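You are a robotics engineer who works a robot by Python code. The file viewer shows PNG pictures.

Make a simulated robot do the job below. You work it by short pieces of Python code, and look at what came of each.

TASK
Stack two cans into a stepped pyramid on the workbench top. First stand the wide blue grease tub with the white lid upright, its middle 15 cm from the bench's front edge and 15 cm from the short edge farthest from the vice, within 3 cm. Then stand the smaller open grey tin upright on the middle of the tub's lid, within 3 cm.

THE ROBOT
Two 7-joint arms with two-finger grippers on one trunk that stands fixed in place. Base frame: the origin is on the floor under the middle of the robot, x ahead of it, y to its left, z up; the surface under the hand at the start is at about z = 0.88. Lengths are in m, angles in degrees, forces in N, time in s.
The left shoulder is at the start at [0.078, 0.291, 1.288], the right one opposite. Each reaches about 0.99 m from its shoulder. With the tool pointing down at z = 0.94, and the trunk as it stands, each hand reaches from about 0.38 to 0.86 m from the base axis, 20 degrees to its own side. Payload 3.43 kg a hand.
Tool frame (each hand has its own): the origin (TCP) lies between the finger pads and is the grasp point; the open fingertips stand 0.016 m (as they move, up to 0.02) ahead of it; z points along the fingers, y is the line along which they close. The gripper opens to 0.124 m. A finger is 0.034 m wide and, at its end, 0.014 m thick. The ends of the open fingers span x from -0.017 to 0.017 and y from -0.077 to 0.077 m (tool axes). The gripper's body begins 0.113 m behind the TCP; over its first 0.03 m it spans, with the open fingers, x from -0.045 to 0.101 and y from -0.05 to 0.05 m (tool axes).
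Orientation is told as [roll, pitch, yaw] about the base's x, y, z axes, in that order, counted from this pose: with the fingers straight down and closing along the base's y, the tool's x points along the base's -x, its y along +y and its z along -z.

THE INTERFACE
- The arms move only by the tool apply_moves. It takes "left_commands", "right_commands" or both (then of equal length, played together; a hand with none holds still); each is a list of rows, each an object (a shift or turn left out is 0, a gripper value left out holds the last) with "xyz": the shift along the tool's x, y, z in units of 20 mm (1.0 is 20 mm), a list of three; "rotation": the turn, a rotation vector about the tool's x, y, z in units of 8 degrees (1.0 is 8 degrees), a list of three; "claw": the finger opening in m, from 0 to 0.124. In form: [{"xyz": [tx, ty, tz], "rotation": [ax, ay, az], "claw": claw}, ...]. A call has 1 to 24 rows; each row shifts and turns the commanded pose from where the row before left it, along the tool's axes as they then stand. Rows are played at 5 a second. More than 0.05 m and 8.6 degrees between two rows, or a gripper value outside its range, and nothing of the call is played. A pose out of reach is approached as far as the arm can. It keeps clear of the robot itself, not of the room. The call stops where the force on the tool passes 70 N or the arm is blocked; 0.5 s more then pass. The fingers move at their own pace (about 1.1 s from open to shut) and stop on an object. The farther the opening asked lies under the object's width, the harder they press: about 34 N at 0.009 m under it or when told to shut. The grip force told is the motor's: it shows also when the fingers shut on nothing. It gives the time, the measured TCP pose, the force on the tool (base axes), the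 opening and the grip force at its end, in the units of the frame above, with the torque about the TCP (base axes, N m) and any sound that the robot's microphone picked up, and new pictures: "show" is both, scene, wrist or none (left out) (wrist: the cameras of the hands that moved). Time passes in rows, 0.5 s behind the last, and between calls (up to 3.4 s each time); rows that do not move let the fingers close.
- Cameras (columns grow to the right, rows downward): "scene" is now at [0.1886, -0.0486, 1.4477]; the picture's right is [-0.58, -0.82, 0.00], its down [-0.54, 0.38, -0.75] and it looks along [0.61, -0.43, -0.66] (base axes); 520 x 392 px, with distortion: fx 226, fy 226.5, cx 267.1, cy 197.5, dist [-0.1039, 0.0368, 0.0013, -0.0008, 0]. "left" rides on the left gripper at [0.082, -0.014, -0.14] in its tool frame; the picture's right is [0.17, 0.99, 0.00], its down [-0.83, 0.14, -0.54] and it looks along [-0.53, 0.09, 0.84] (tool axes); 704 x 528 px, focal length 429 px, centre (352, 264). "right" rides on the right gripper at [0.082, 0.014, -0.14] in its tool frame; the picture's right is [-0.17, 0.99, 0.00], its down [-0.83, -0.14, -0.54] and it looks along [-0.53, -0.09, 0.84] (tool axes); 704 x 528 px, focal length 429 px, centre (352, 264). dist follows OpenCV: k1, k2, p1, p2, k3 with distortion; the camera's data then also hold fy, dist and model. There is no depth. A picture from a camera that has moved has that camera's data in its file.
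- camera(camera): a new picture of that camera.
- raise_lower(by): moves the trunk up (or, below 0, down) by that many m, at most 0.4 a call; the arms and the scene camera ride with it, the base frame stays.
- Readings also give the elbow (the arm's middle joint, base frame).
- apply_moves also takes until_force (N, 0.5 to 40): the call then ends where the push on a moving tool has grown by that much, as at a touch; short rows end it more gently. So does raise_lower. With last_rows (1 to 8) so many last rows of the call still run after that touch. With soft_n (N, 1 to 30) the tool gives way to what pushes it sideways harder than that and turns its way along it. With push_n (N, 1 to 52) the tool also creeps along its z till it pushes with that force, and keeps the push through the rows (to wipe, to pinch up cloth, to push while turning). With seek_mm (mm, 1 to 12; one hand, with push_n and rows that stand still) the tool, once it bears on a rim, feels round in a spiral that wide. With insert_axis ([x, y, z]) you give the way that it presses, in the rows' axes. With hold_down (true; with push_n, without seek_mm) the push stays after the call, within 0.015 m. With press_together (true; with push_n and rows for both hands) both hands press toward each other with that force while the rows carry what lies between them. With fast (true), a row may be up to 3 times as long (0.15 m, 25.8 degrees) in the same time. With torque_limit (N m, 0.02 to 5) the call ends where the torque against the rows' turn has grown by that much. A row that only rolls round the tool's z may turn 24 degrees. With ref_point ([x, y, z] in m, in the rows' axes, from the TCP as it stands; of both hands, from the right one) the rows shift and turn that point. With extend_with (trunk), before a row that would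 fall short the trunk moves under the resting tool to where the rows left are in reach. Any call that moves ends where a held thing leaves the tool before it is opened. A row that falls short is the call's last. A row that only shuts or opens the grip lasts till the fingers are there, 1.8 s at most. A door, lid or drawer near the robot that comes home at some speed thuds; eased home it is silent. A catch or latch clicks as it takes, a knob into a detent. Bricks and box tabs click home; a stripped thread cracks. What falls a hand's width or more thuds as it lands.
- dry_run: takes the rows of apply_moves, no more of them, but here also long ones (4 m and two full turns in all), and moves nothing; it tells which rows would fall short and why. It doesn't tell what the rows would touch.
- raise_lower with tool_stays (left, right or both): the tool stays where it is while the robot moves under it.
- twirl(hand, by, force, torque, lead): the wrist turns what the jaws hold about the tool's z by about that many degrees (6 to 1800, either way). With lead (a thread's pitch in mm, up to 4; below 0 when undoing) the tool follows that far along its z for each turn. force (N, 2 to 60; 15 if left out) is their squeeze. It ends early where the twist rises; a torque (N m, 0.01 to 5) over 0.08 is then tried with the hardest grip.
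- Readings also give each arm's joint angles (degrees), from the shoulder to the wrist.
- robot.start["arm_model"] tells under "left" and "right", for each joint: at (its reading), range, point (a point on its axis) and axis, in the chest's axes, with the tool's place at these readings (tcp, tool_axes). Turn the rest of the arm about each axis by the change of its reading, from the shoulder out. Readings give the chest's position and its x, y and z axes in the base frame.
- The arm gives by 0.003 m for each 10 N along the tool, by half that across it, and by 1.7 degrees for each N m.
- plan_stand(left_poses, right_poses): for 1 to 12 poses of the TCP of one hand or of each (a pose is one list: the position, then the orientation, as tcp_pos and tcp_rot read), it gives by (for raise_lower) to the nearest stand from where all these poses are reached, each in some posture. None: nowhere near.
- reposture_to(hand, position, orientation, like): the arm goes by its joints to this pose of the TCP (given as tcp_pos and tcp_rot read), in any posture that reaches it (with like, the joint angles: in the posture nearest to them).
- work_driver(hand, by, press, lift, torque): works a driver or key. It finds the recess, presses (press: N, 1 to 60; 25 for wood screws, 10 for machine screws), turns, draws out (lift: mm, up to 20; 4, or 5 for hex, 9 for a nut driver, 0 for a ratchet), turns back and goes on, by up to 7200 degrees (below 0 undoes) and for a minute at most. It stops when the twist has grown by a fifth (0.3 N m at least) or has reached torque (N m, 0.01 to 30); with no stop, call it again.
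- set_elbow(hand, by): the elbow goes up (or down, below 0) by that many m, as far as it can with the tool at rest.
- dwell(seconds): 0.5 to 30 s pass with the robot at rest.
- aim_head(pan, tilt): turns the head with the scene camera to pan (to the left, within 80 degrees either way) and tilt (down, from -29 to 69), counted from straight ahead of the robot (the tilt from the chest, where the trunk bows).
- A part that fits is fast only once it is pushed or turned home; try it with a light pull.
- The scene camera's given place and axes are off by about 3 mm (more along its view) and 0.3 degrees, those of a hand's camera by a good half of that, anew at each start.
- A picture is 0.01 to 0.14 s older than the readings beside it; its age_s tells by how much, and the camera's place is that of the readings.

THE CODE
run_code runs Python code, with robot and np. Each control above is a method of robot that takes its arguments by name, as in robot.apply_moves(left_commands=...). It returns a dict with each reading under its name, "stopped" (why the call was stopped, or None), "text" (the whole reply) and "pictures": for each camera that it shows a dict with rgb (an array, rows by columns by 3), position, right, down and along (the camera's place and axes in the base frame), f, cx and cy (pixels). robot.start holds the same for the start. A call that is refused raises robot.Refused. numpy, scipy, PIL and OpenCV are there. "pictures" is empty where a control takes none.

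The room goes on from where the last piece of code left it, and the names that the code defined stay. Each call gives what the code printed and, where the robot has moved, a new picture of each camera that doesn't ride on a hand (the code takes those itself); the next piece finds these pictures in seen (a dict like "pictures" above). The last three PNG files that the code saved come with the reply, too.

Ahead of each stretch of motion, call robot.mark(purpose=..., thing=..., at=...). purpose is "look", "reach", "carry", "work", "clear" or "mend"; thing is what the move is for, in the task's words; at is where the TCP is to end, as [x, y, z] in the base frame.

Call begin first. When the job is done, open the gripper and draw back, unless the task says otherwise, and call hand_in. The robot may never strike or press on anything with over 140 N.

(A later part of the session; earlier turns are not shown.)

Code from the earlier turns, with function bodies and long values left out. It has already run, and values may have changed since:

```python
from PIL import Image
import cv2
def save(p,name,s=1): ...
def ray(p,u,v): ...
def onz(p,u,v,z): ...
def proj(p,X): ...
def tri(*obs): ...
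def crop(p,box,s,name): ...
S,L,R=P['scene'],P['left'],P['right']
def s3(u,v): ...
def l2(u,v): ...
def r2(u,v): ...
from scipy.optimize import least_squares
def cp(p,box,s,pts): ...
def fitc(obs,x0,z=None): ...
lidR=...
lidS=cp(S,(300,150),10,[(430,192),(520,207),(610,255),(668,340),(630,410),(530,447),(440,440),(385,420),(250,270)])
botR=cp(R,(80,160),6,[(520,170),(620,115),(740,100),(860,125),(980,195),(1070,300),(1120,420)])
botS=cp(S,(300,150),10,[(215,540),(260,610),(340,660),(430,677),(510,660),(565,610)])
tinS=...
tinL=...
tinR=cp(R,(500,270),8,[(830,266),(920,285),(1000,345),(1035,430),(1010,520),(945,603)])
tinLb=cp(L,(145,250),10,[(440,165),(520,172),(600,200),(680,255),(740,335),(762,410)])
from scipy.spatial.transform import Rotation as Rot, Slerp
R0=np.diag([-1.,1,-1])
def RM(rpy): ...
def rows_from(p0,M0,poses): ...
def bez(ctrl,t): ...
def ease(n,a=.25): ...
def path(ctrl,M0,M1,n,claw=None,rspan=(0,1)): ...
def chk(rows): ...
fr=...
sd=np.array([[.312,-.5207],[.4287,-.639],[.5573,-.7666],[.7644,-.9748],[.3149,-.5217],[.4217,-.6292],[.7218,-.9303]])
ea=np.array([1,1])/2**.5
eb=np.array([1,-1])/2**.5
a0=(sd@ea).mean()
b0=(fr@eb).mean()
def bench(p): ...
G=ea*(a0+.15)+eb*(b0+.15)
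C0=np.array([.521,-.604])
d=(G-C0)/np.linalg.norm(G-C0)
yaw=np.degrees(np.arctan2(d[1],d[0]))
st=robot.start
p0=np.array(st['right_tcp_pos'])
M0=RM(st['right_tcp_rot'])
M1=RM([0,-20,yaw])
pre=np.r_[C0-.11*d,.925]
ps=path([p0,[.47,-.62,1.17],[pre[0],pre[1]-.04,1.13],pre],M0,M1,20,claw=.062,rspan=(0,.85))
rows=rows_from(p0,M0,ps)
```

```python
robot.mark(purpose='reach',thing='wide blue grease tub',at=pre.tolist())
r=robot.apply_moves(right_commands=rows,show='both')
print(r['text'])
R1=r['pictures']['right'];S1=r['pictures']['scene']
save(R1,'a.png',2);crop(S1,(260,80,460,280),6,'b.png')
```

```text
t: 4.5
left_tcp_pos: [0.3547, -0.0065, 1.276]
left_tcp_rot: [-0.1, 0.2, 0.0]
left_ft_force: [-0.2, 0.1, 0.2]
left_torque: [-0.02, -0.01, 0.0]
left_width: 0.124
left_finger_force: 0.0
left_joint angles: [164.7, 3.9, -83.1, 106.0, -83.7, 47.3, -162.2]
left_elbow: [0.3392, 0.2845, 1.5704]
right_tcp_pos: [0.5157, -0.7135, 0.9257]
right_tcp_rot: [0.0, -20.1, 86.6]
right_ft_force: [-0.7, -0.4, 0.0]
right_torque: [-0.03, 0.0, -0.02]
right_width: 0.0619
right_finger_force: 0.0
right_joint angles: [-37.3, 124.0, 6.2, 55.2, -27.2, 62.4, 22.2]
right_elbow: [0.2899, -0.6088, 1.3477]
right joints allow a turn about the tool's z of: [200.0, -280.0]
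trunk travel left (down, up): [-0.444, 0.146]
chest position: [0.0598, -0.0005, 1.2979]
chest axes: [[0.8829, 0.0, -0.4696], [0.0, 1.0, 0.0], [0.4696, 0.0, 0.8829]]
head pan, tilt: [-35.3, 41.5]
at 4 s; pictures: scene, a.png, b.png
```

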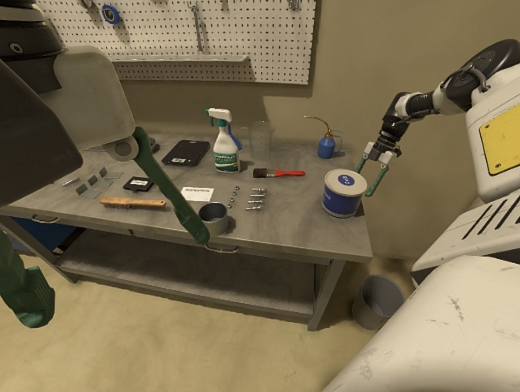

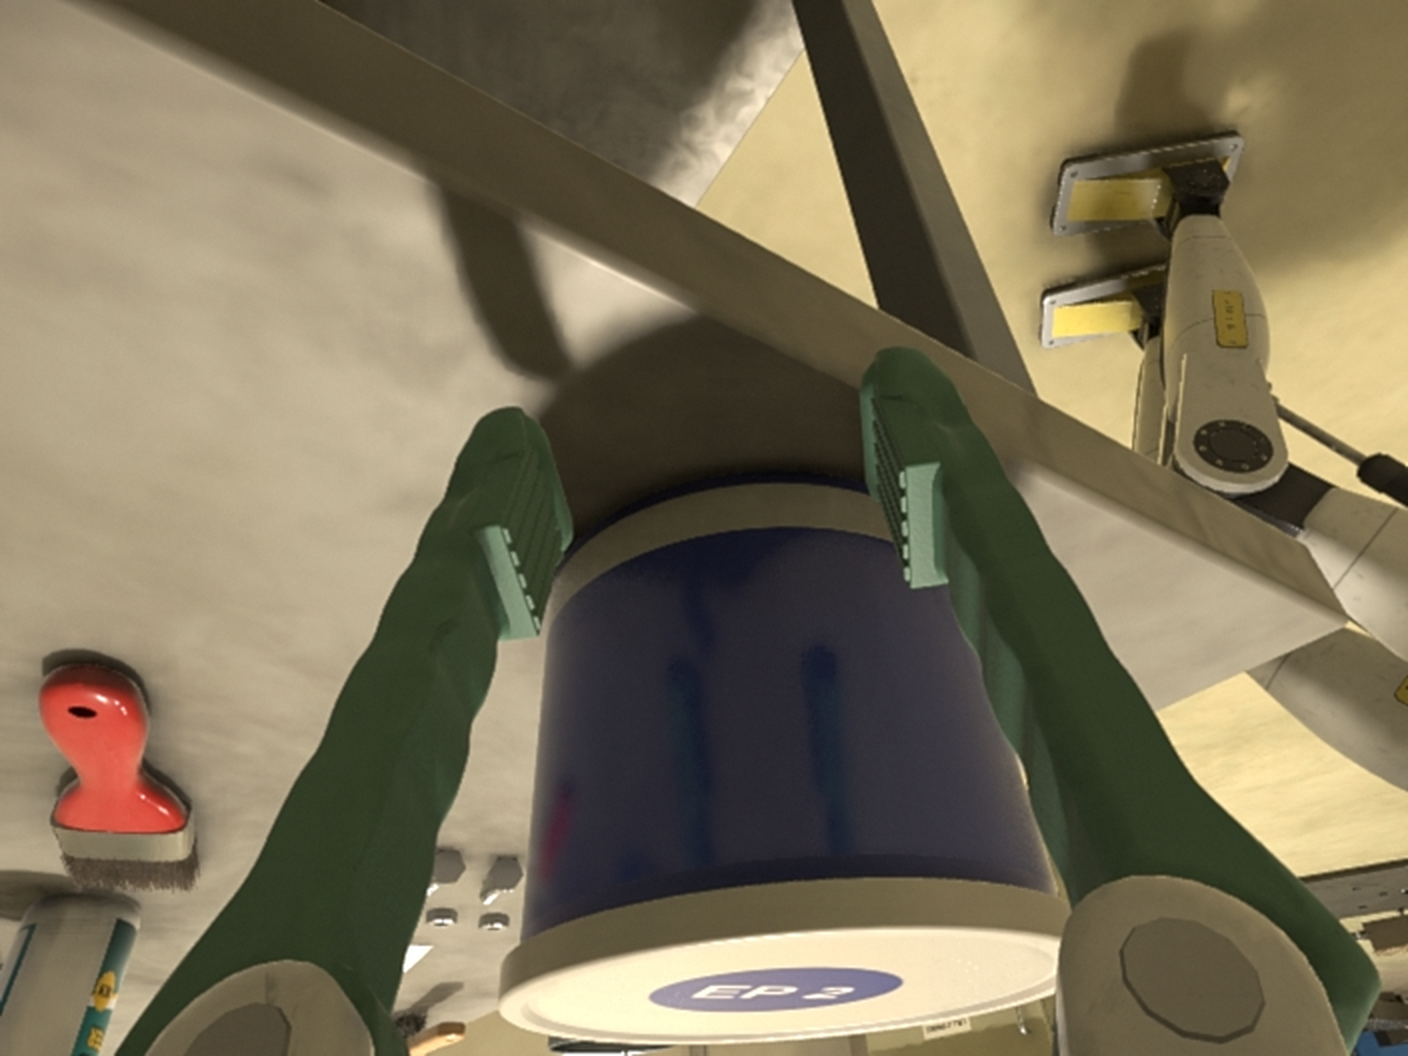

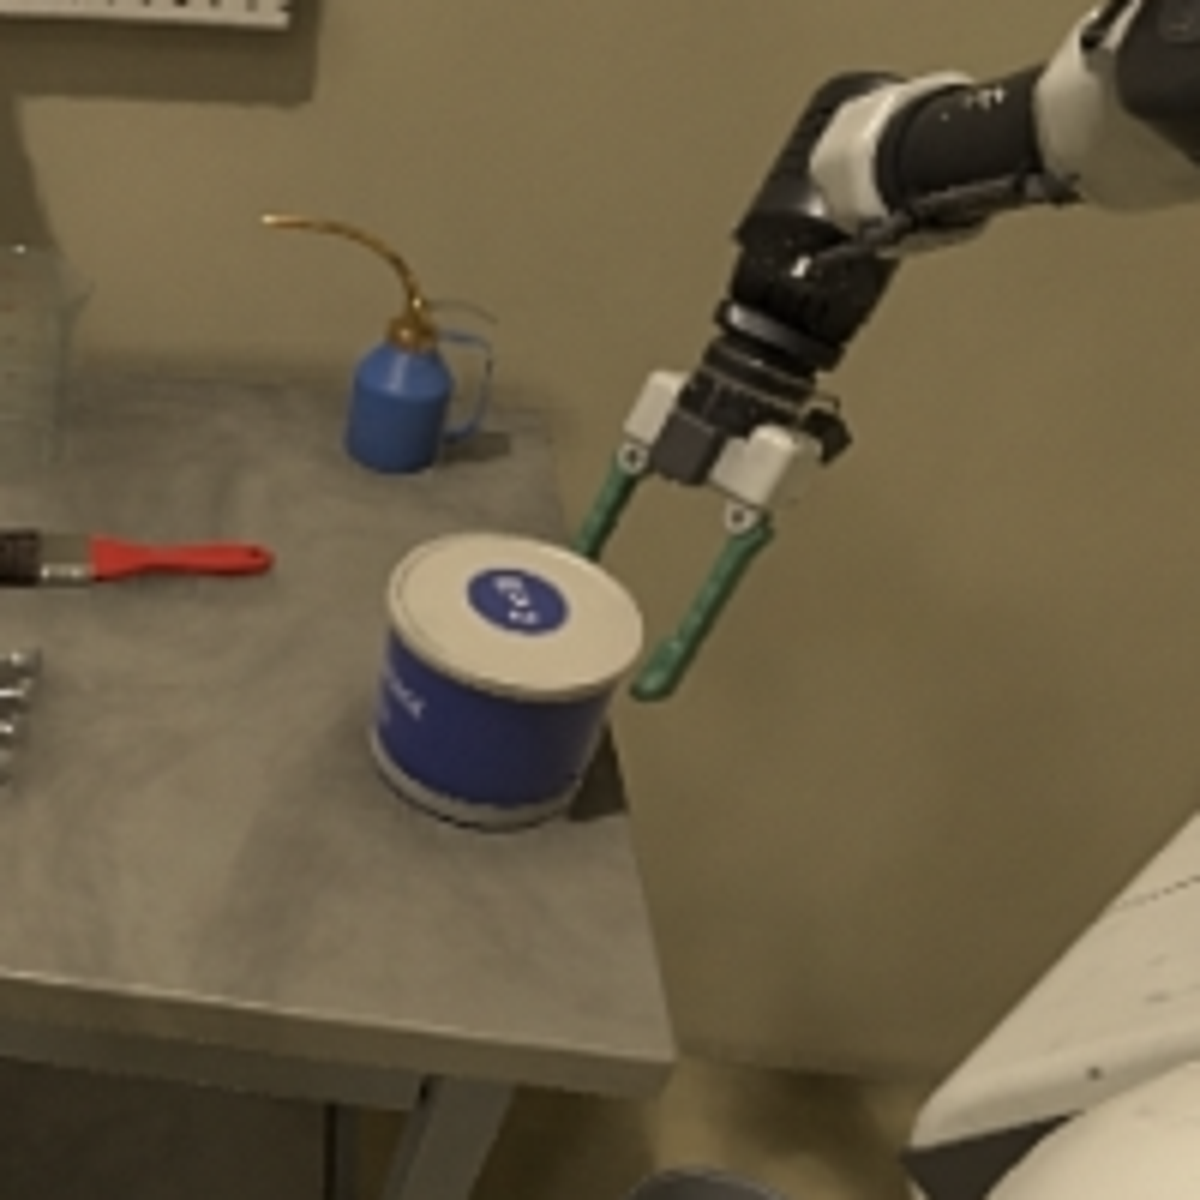

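```python
def h2(p,pts): return cp(p,(0,0),2,pts)
print('corner',tri(r2(441,17),*h2(R1,[(1348,622)])))
print('red hole',tri(r2(498,745),*h2(R1,[(82,712)])))
print('label',tri(*cp(S1,(260,80),6,[(518,601)]),*h2(R1,[(775,990)])))
lid1=h2(R1,[(500,1010),(560,975),(680,945),(800,930),(930,926),(1050,938),(1040,990),(900,1023),(750,1040),(600,1038)])
print('lid',fitc(lidR+lid1,[.52,-.6,.07,.99]))
bot1=h2(R1,[(580,540),(630,505),(700,480),(770,472),(850,480)])
print('bot',fitc(botR+bot1,[.52,-.6,.07,.88]))
for z in (.878,.88,.882): print([bench(onz(*o,z)) for o in h2(R1,[(100,5),(430,180),(690,308),(1020,462),(1348,622),(1160,708)])])
```

```text
corner (array([ 0.312 , -0.5214,  0.8773]), [0.0, 0.0])
red hole (array([ 0.7434, -0.6242,  0.8914]), [0.0011, 0.0011])
label (array([ 0.5255, -0.613 ,  0.9934]), [0.0012, 0.0012])
lid (array([ 0.5209, -0.6021,  0.0699,  0.993 ]), np.float64(0.001463480794343145))
bot (array([ 0.5206, -0.6044,  0.0644,  0.8806]), np.float64(0.0003580825623165391))
[(np.float64(-0.0017405269193825346), np.float64(0.393306873558089)), (np.float64(0.0006291095486657128), np.float64(0.34045963800985235)), (np.float64(0.0010066833435617983), np.float64(0.2832837363823052)), (np.float64(-0.000678816968149476), np.float64(0.17881457243726084)), (np.float64(-0.0008947325346556623), np.float64(-4.82295937154209e-06)), (np.float64(0.07717275597154374), np.float64(-0.00023980351746677453))]
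[(np.float64(-0.0029765870695646346), np.float64(0.3927578377408648)), (np.float64(-0.0006382949992420339), np.float64(0.3406096396998799)), (np.float64(-0.0002657155667121769), np.float64(0.2841900330674062)), (np.float64(-0.0019289209007554153), np.float64(0.18110273637031205)), (np.float64(-0.002141980441249608), np.float64(0.004648676891624626)), (np.float64(0.07489286932809536), np.float64(0.004416804541969688))]
[(np.float64(-0.004212647219746818), np.float64(0.3922088019236405)), (np.float64(-0.0019056995471496974), np.float64(0.34075964138990744)), (np.float64(-0.0015381144769862354), np.float64(0.285096329752507)), (np.float64(-0.003179024833361327), np.float64(0.18339090030336336)), (np.float64(-0.0033892283478434426), np.float64(0.009302176742620683)), (np.float64(0.07261298268464698), np.float64(0.009073412601406261))]
at 4 s; pictures: none, as the robot has not moved
```

```python
def cur(r): return np.array(r['right_tcp_pos']),RM(r['right_tcp_rot'])
def brief(r): print('\n'.join(l for l in r['text'].splitlines() if not l.startswith(('left','chest','trunk','head'))), '\nstopped',r['stopped'])
p,M=cur(r)
end=np.r_[G-.078*d,.925]
rows=rows_from(p,M,path([p,end],M,M,20));chk(rows)
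robot.mark(purpose='work',thing='wide blue grease tub',at=end.tolist())
r=robot.apply_moves(right_commands=rows,until_force=30,show='both')
brief(r)
R2=r['pictures']['right'];S2=r['pictures']['scene']
def overlay(p,circs,name,s=2,box=None):
    im=cv2.resize(np.ascontiguousarray(p['rgb']),None,fx=s,fy=s,interpolation=cv2.INTER_CUBIC)
    for x,y,z,rad in circs:
        a=np.linspace(0,2*np.pi,48,endpoint=False)
        for u,v in proj(p,np.c_[x+rad*np.cos(a),y+rad*np.sin(a),np.full(48,z)]):
            cv2.circle(im,(int((u+.5)*s),int((v+.5)*s)),2,(255,0,0),-1)
    if box: im=im[box[1]*s:box[3]*s,box[0]*s:box[2]*s]
    Image.fromarray(im).save(name)
cs=[(*G,.88,.0644),(*G,.993,.07)]
overlay(R2,cs,'a.png');overlay(S2,cs,'b.png',6,(240,100,420,280))
```

```text
n 20 max step 0.007562085777315702 max turn 1.803381445548467e-14
t: 10.0
right_tcp_pos: [0.5209, -0.6004, 0.9261]
right_tcp_rot: [-0.1, -19.9, 86.9]
right_ft_force: [-0.4, -2.0, 0.9]
right_torque: [0.0, -0.01, 0.03]
right_width: 0.0625
right_finger_force: 0.1
right_joint angles: [-25.7, 123.0, 9.5, 79.5, -33.1, 44.5, 29.7]
right_elbow: [0.2689, -0.6108, 1.3885]
right joints allow a turn about the tool's z of: [160.0, -250.0] 
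stopped None
at 10 s; pictures: scene, a.png, b.png
```

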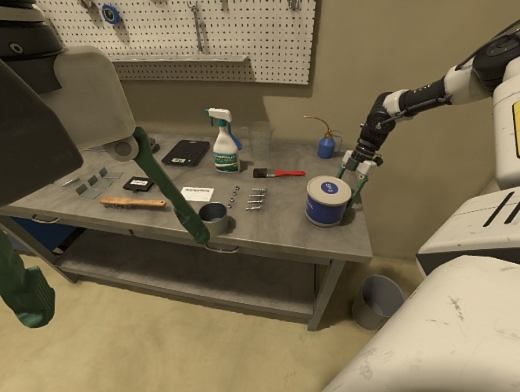

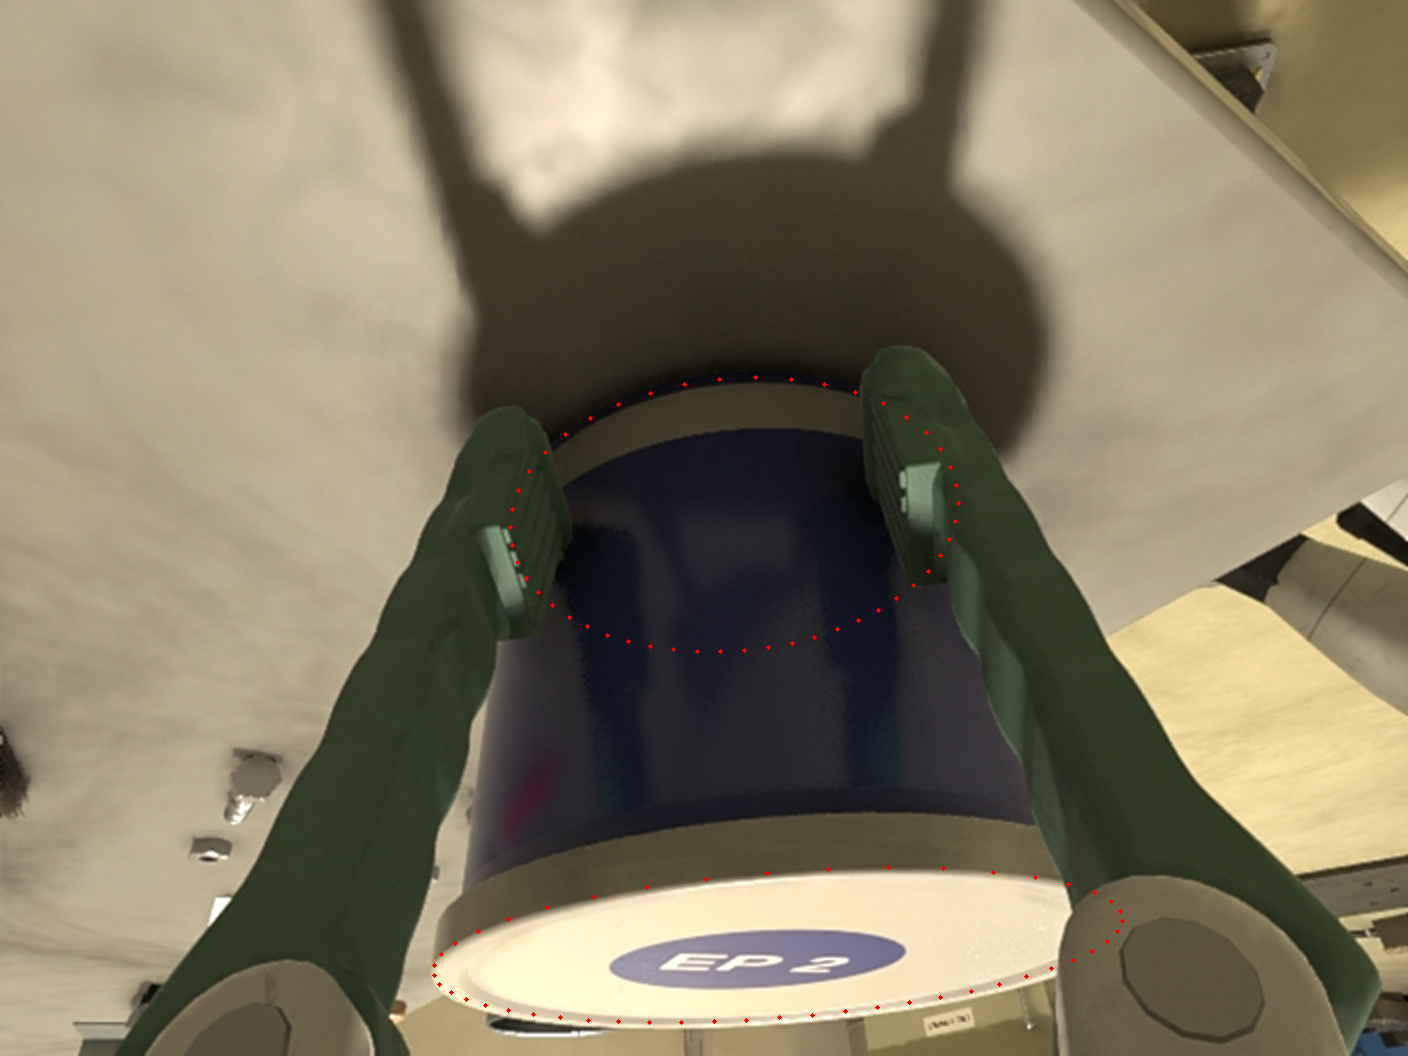

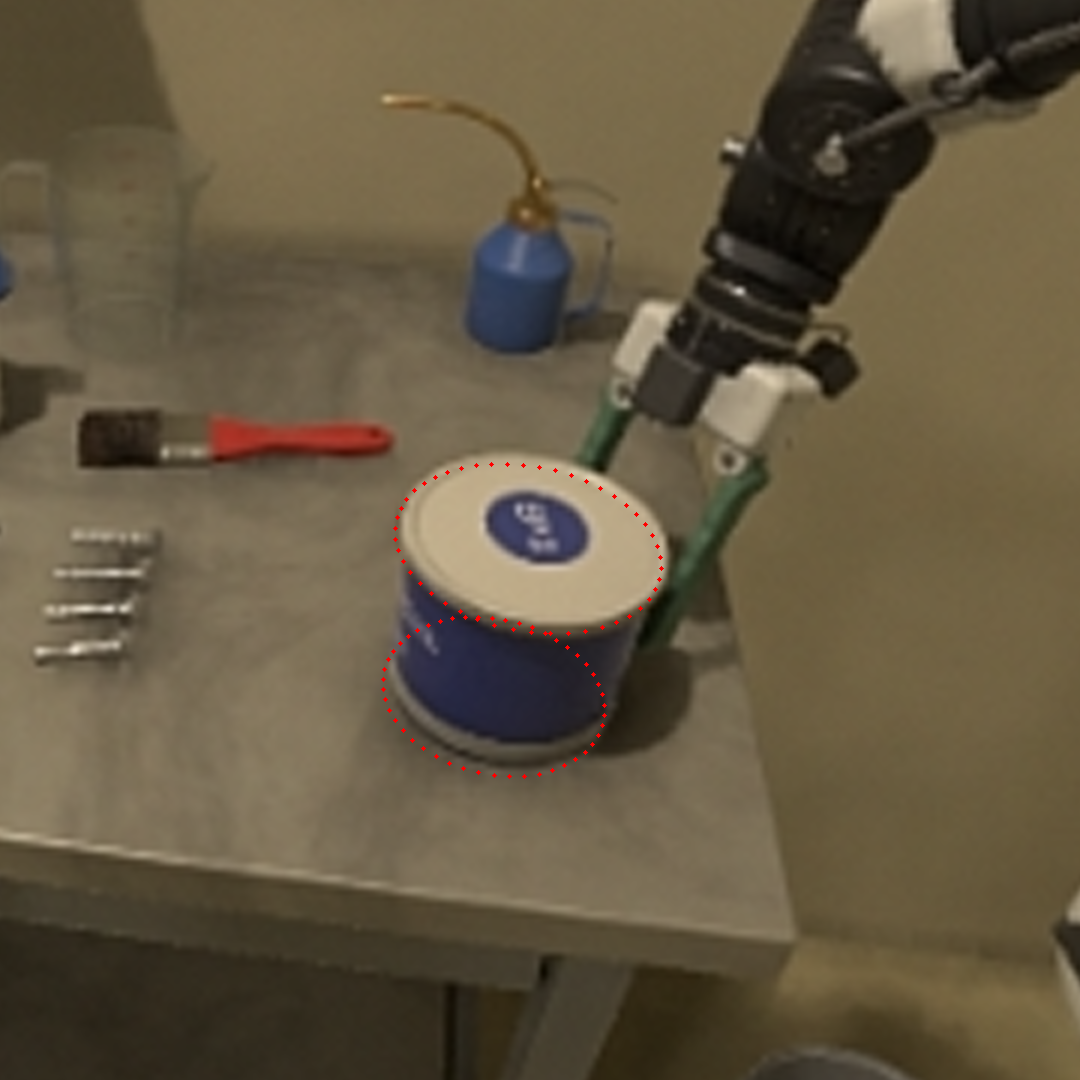

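```python
T0=np.array([.691,-.195]); M2=RM([0,0,80])
p,M=cur(r)
above=np.r_[T0,1.0]
ps=path([p,[.515,-.665,1.0],[.51,-.66,1.17],[.62,-.36,1.08],[T0[0],T0[1],1.09],above],M,M2,24,claw=.124,rspan=(.15,.85))
def clear_tub(q,N):
    pts=np.array([[x,y,z] for x in(-.017,.017) for y in(-.077,-.05,-.031,.031,.05,.077) for z in(.02,0,-.03,-.06,-.1)])@N.T+q
    dr=np.linalg.norm(pts[:,:2]-G,axis=1)-.0705; dz=pts[:,2]-.994
    return np.min(np.where((dr>0)&(dz>0),np.hypot(dr,dz),np.maximum(dr,dz)))
for q,N,_ in ps: print(q,round(clear_tub(q,N),3))
rows=rows_from(p,M,ps);chk(rows)
print(robot.dry_run(right_commands=rows)['text'])
print(robot.dry_run(right_commands=rows_from(p,M,ps[3::4]+[(np.r_[T0,.925],M2,None),(np.r_[T0,1.05],M2,None),(np.r_[G,1.09],M2,None),(np.r_[G,1.035],M2,None),(np.r_[G,1.17],M2,None)]))['text'])
```

```text
[ 0.5207 -0.6022  0.9283] -0.006
[ 0.5202 -0.6074  0.9351] -0.001
[ 0.5195 -0.6149  0.9472] 0.006
[ 0.5191 -0.6227  0.9657] 0.013
[ 0.5197 -0.6271  0.9909] 0.017
[ 0.5236 -0.6219  1.0215] 0.018
[ 0.5317 -0.603   1.0486] 0.037
[ 0.5422 -0.5761  1.067 ] 0.049
[ 0.5537 -0.546   1.0787] 0.061
[ 0.5656 -0.5146  1.0857] 0.068
[ 0.5776 -0.4827  1.0895] 0.073
[ 0.5898 -0.4506  1.091 ] 0.074
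[ 0.6021 -0.4186  1.0905] 0.08
[ 0.6144 -0.3866  1.0884] 0.095
[ 0.6268 -0.3548  1.0848] 0.117
[ 0.6392 -0.3232  1.0797] 0.143
[ 0.6515 -0.2919  1.0729] 0.171
[ 0.6638 -0.2612  1.0639] 0.2
[ 0.6748 -0.234   1.0525] 0.226
[ 0.6832 -0.2137  1.0392] 0.246
[ 0.6884 -0.2012  1.0245] 0.258
[ 0.6905 -0.1962  1.0113] 0.264
[ 0.691  -0.1951  1.0029] 0.265
[ 0.691 -0.195  1.   ] 0.265
n 24 max step 0.03432405185166471 max turn 1.6702730292792873
right hand would fall short: row 17, 18, 19, 20, 21 (row 17: joint 2, 5 at its end (1 is at the shoulder); short by 0.026 m and 1.0 degrees; another posture of the arm reaches the last pose; with extend_with the robot looks for a place from which the rows are in reach)
right hand would fall short: row 5, 6, 7, 8, 9 (row 5: joint 2, 5 at its end (1 is at the shoulder); short by 0.111 m and 4.0 degrees; another posture of the arm reaches the last pose; with extend_with the robot looks for a place from which the rows are in reach)
at 10 s; pictures: scene
```

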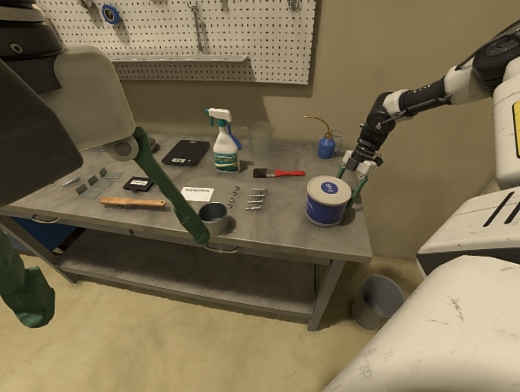

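```python
for rpy in ([0,-20,45],[0,-20,25],[0,-20,10],[0,-12,20],[0,-25,30]):
    M2=RM(rpy); g=np.r_[T0,.925]; above=g-M2[:,2]*.08
    ps=path([p,[.515,-.665,1.0],[.51,-.66,1.17],[.60,-.36,1.07],above-M2[:,2]*.08,above],M,M2,24,claw=.124,rspan=(.2,.9))
    rows=rows_from(p,M,ps)
    print(rpy,robot.dry_run(right_commands=rows)['text'])
    print('   ',robot.dry_run(right_commands=rows_from(p,M,ps[1::2]+[(g,M2,None),(np.r_[T0,1.03],M2,None),(np.r_[G,1.09],M2,None),(np.r_[G,1.035],M2,None),(np.r_[G,1.035]-.14*M2[:,2],M2,None)]))['text'])
```

```text
[0, -20, 45] every row is in reach
    right hand would fall short: row 13, 14 (row 13: joint 1, 2 at its end (1 is at the shoulder); short by 0.011 m and 0.0 degrees; another posture of the arm reaches the last pose; with extend_with the robot looks for a place from which the rows are in reach)
[0, -20, 25] every row is in reach
    right hand would fall short: row 13, 14 (row 13: joint 1, 2 at its end (1 is at the shoulder); short by 0.036 m and 0.0 degrees; another posture of the arm reaches the last pose; with extend_with the robot looks for a place from which the rows are in reach)
[0, -20, 10] right hand would fall short: row 22 (row 22: joint 2, 5 at its end (1 is at the shoulder); short by 0.016 m and 0.0 degrees; another posture of the arm reaches the last pose; with extend_with the robot looks for a place from which the rows are in reach)
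    right hand would fall short: row 11, 12, 13, 14 (row 11: joint 2, 5 at its end (1 is at the shoulder); short by 0.015 m and 0.0 degrees; another posture of the arm reaches the last pose; with extend_with the robot looks for a place from which the rows are in reach)
[0, -12, 20] right hand would fall short: row 20, 21, 22 (row 20: joint 2, 5 at its end (1 is at the shoulder); short by 0.019 m and 1.0 degrees; another posture of the arm reaches the last pose; with extend_with the robot looks for a place from which the rows are in reach)
    right hand would fall short: row 10, 11, 12, 13, 14, 15 (row 10: joint 2, 5 at its end (1 is at the shoulder); short by 0.018 m and 2.0 degrees; another posture of the arm reaches the last pose; with extend_with the robot looks for a place from which the rows are in reach)
[0, -25, 30] every row is in reach
    every row is in reach
at 10 s; pictures: scene
```

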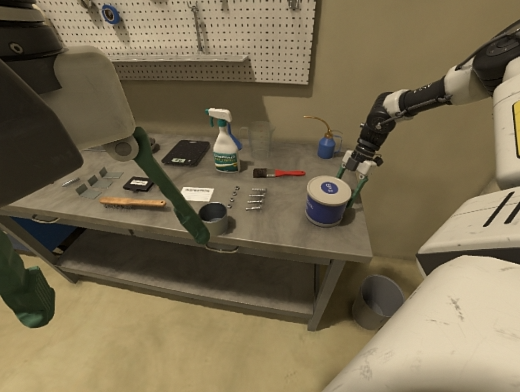

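```python
for rpy in ([0,-25,45],[0,-28,45],[0,-30,45],[0,-25,60],[0,-30,60],[0,-30,30],[0,-35,45]):
  for off in ([0,0,0],[.012,.015,-.008]):
    M2=RM(rpy); g=np.r_[T0,.925]+off; above=g-M2[:,2]*.08
    ps=path([p,[.515,-.665,1.0],[.51,-.66,1.17],[.60,-.36,1.07],above-M2[:,2]*.08,above],M,M2,24,claw=.124,rspan=(.2,.9))
    print(rpy,off,robot.dry_run(right_commands=rows_from(p,M,ps[1::2]+[(g,M2,None),(np.r_[g[:2],1.0],M2,None),(np.r_[G,1.09],M2,None),(np.r_[G,1.035],M2,None),(np.r_[G,1.035]-.14*M2[:,2],M2,None)]))['text'][:150])
```

```text
[0, -25, 45] [0, 0, 0] every row is in reach
[0, -25, 45] [0.012, 0.015, -0.008] every row is in reach
[0, -28, 45] [0, 0, 0] every row is in reach
[0, -28, 45] [0.012, 0.015, -0.008] every row is in reach
[0, -30, 45] [0, 0, 0] right hand would fall short: row 17 (row 17: joint 5 at its end (1 is at the shoulder); short by 0.042 m and 0.0 degrees; another posture of the arm r
[0, -30, 45] [0.012, 0.015, -0.008] right hand would fall short: row 17 (row 17: joint 5 at its end (1 is at the shoulder); short by 0.045 m and 0.0 degrees; another posture of the arm r
[0, -25, 60] [0, 0, 0] every row is in reach
[0, -25, 60] [0.012, 0.015, -0.008] right hand would fall short: row 13, 14 (row 13: joint 1, 2 at its end (1 is at the shoulder); short by 0.01 m and 0.0 degrees; another posture of the
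[0, -30, 60] [0, 0, 0] every row is in reach
[0, -30, 60] [0.012, 0.015, -0.008] every row is in reach
[0, -30, 30] [0, 0, 0] right hand would fall short: row 17 (row 17: joint 1, 5 at its end (1 is at the shoulder); short by 0.018 m and 0.0 degrees; another posture of the ar
[0, -30, 30] [0.012, 0.015, -0.008] right hand would fall short: row 17 (row 17: joint 1, 5 at its end (1 is at the shoulder); short by 0.016 m and 0.0 degrees; another posture of the ar
[0, -35, 45] [0, 0, 0] right hand would fall short: row 17 (row 17: joint 1, 5 at its end (1 is at the shoulder); short by 0.006 m and 0.0 degrees; another posture of the ar
[0, -35, 45] [0.012, 0.015, -0.008] right hand would fall short: row 17 (row 17: joint 1, 5 at its end (1 is at the shoulder); short by 0.006 m and 0.0 degrees; another posture of the ar
at 10 s; pictures: scene
```

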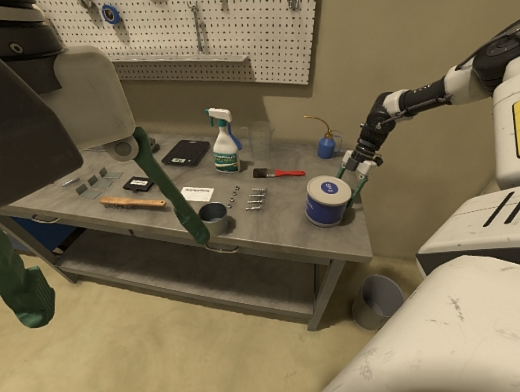

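```python
M2=RM([0,-27,45]); g=np.r_[T0,.925]; above=g-M2[:,2]*.08
ps=path([p,[.515,-.675,.995],[.51,-.66,1.17],[.60,-.36,1.07],above-M2[:,2]*.08,above],M,M2,24,claw=.124,rspan=(.22,.9))
print([round(float(clear_tub(q,N)),3) for q,N,_ in ps])
rows=rows_from(p,M,ps);chk(rows)
t=robot.dry_run(right_commands=rows)['text'];print(t)
if t.startswith('every'):
    robot.mark(purpose='reach',thing='smaller open grey tin',at=above.tolist())
    r=robot.apply_moves(right_commands=rows,show='both');brief(r)
    R3=r['pictures']['right'];S3=r['pictures']['scene']
    overlay(R3,[(*T0,.88,.04),(*T0,.95,.045)],'a.png');overlay(S3,cs,'b.png',5,(170,70,400,280))
```

```text
[-0.006, -0.001, 0.007, 0.015, 0.02, 0.019, 0.033, 0.041, 0.052, 0.059, 0.062, 0.063, 0.066, 0.082, 0.103, 0.125, 0.147, 0.165, 0.18, 0.191, 0.199, 0.201, 0.202, 0.202]
n 24 max step 0.032126895765543124 max turn 3.4666192194437784
every row is in reach
t: 15.2
right_tcp_pos: [0.6661, -0.2211, 0.9947]
right_tcp_rot: [0.3, -27.0, 44.8]
right_ft_force: [0.0, 0.6, -0.7]
right_torque: [-0.02, 0.0, 0.01]
right_width: 0.1241
right_finger_force: 0.1
right_joint angles: [-40.1, 141.8, 53.5, 100.3, -38.7, 5.3, 108.8]
right_elbow: [0.3808, -0.5051, 1.3892]
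right joints allow a turn about the tool's z of: [70.0, -280.0] 
stopped None
at 15 s; pictures: scene, a.png, b.png
```

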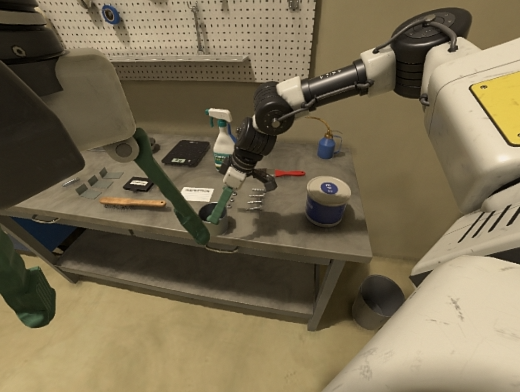

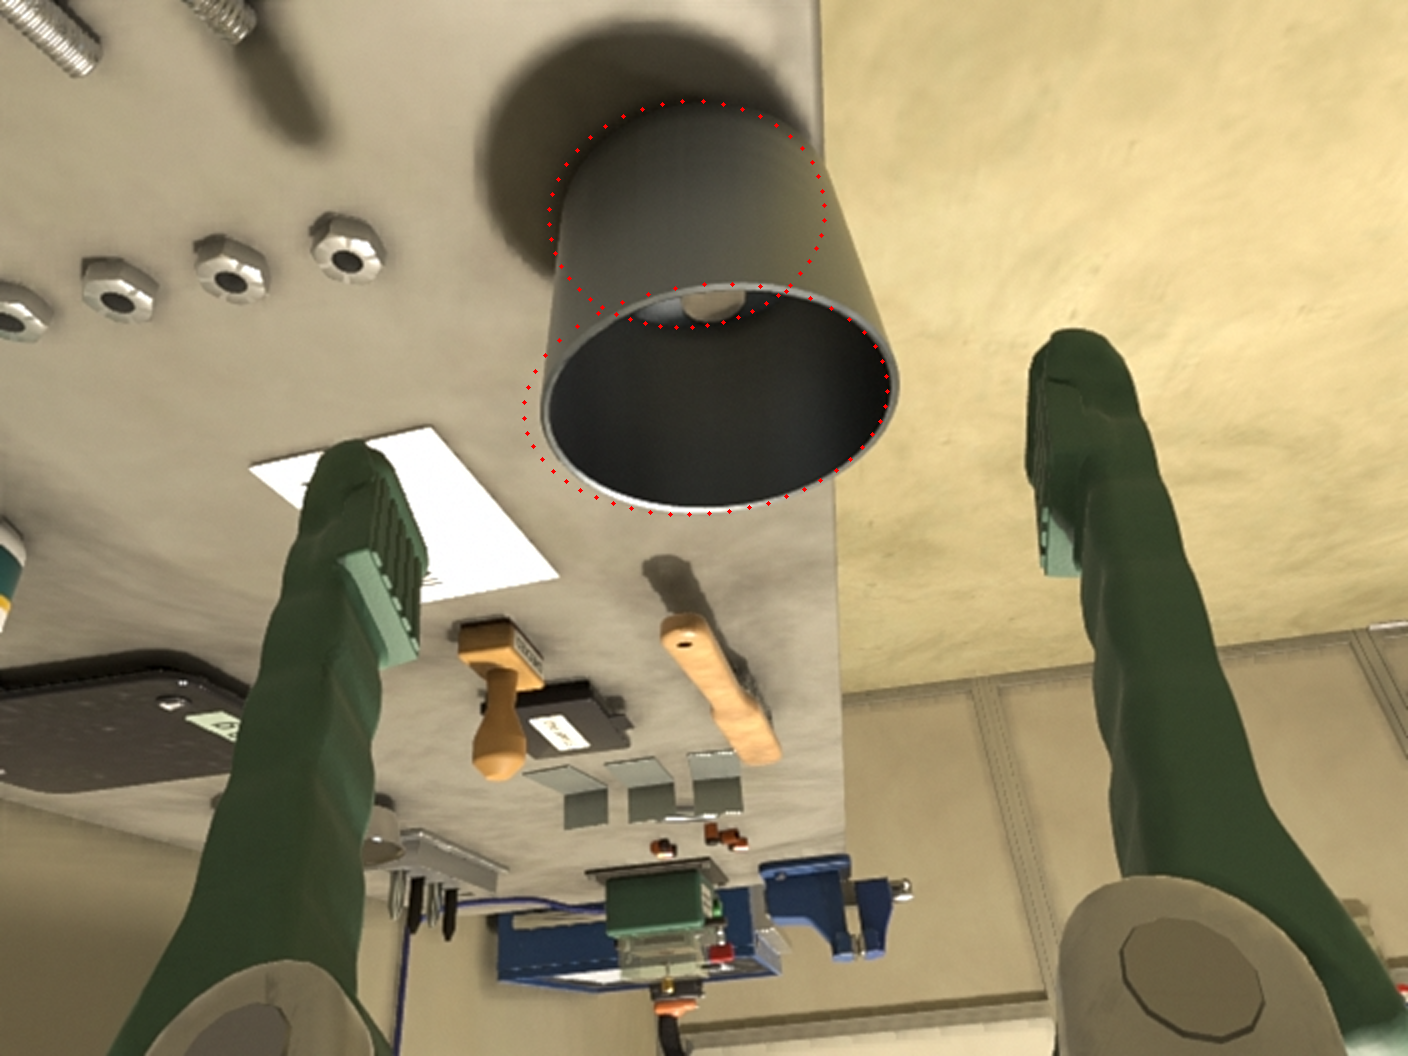

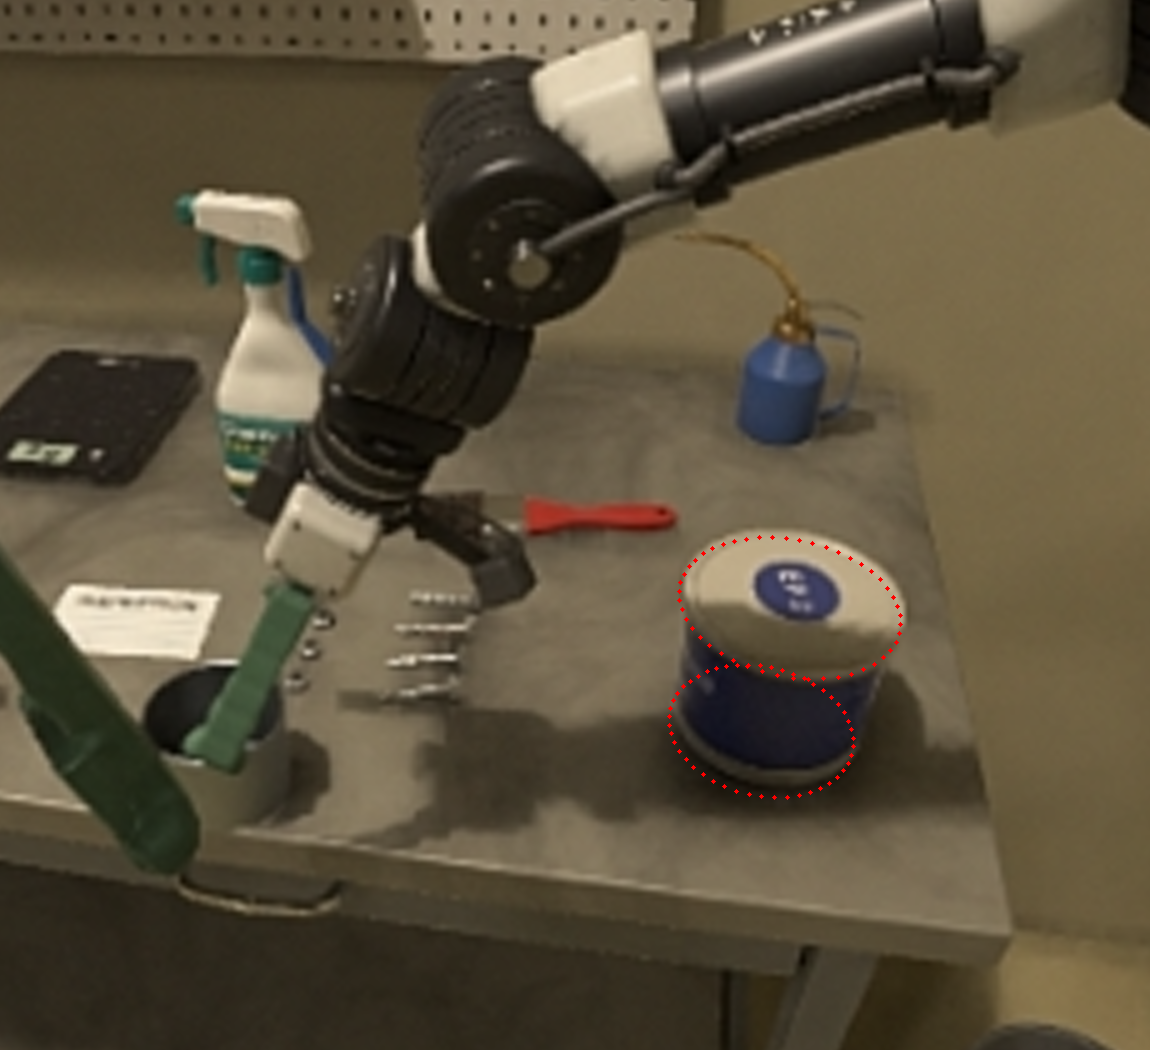

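```python
tin3=h2(R3,[(541,415),(560,355),(625,305),(735,283),(820,296),(880,338),(900,385),(880,436),(810,486),(700,514),(620,502),(565,467)])
for z in (.946,.948,.95,.952): print(z,fitc(tin3,[.69,-.19,.045],z))
print(fitc(tin3+tinL+tinR,[.69,-.19,.045,.95]))
crop(R3,(250,30,470,270),5,'a.png')
```

```text
0.946 (array([ 0.6928, -0.1896,  0.0459]), np.float64(0.0006295976676054434))
0.948 (array([ 0.6909, -0.1913,  0.0452]), np.float64(0.000620406460779037))
0.95 (array([ 0.6889, -0.193 ,  0.0446]), np.float64(0.0006112152539528031))
0.952 (array([ 0.687 , -0.1947,  0.0439]), np.float64(0.000602024047126865))
(array([ 0.6889, -0.1942,  0.0446,  0.9509]), np.float64(0.001134207153471495))
at 15 s; pictures: a.png
```

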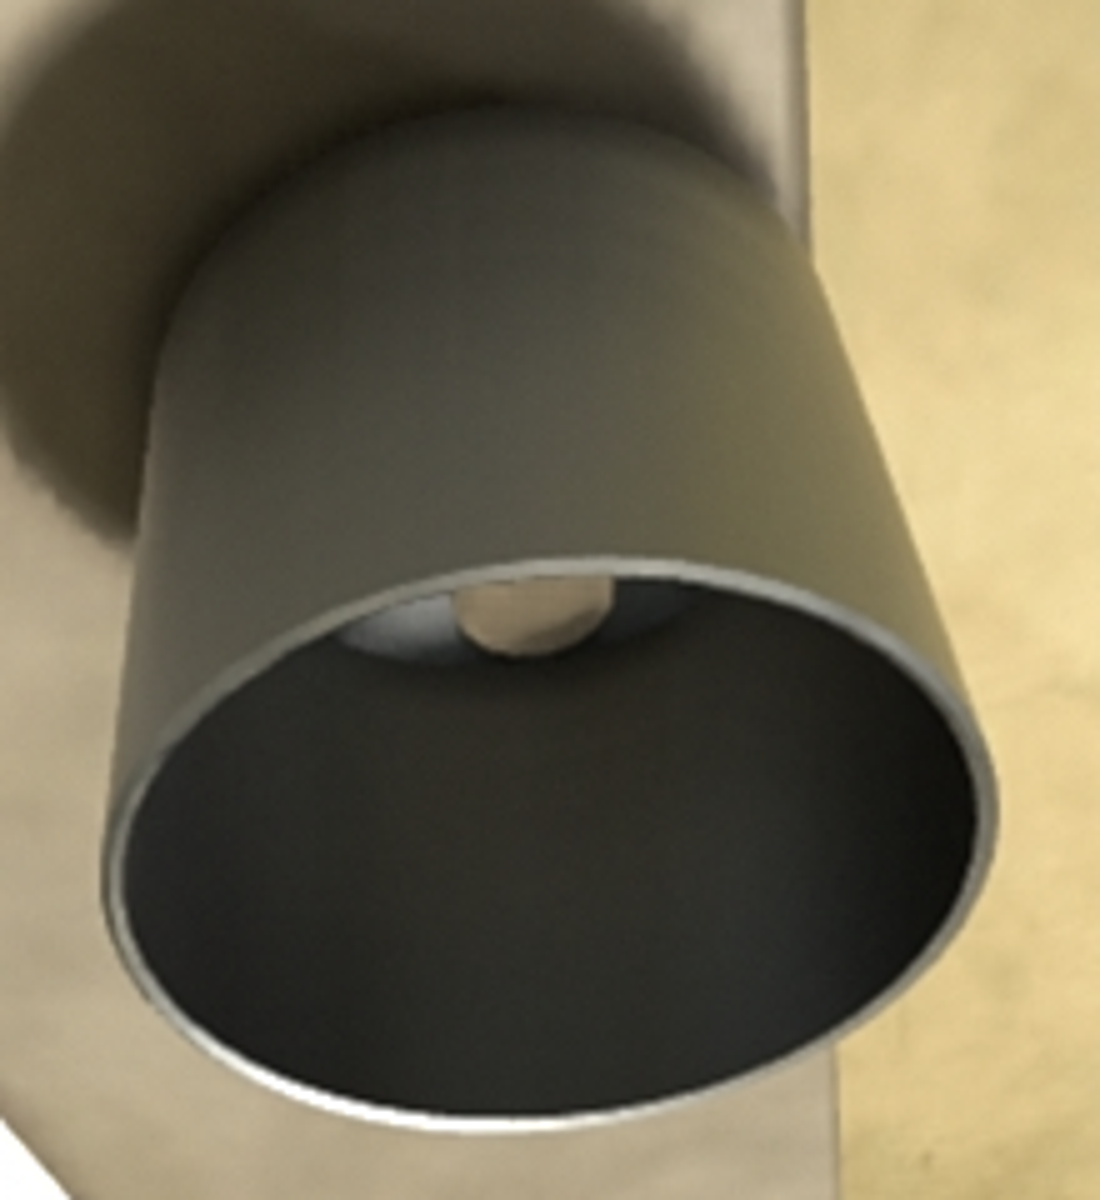

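```python
T0=np.array([.689,-.1932]); g=np.r_[T0,.926]
p,M=cur(r)
ps=path([p,g],M,M2,8,claw=.124)+[(g,M2,.124),(g,M2,.081),(g,M2,.081)]
rows=rows_from(p,M,ps);chk(rows)
t=robot.dry_run(right_commands=rows)['text'];print(t)
if t.startswith('every'):
    robot.mark(purpose='reach',thing='smaller open grey tin',at=g.tolist())
    r=robot.apply_moves(right_commands=rows,show='both');brief(r)
    R4=r['pictures']['right'];S4=r['pictures']['scene']
    overlay(R4,[(*T0,.88,.039),(*T0,.95,.0446)],'a.png');crop(S4,(170,140,290,260),8,'b.png')
```

```text
n 11 max step 0.012934138720628008 max turn 0.045801827802325466
every row is in reach
t: 18.4
right_tcp_pos: [0.6893, -0.1951, 0.9271]
right_tcp_rot: [-0.1, -27.1, 45.0]
right_ft_force: [0.8, 0.7, -0.5]
right_mean force: [0.0, -0.08, -0.08]
right_torque: [0.03, 0.01, 0.02]
right_width: 0.0933
right_finger_force: 33.7
right_joint angles: [-50.8, 146.7, 57.1, 92.1, -36.7, 1.4, 105.5]
right_elbow: [0.4113, -0.4796, 1.3353]
right joints allow a turn about the tool's z of: [70.0, -270.0] 
stopped None
at 18 s; pictures: scene, a.png, b.png
```

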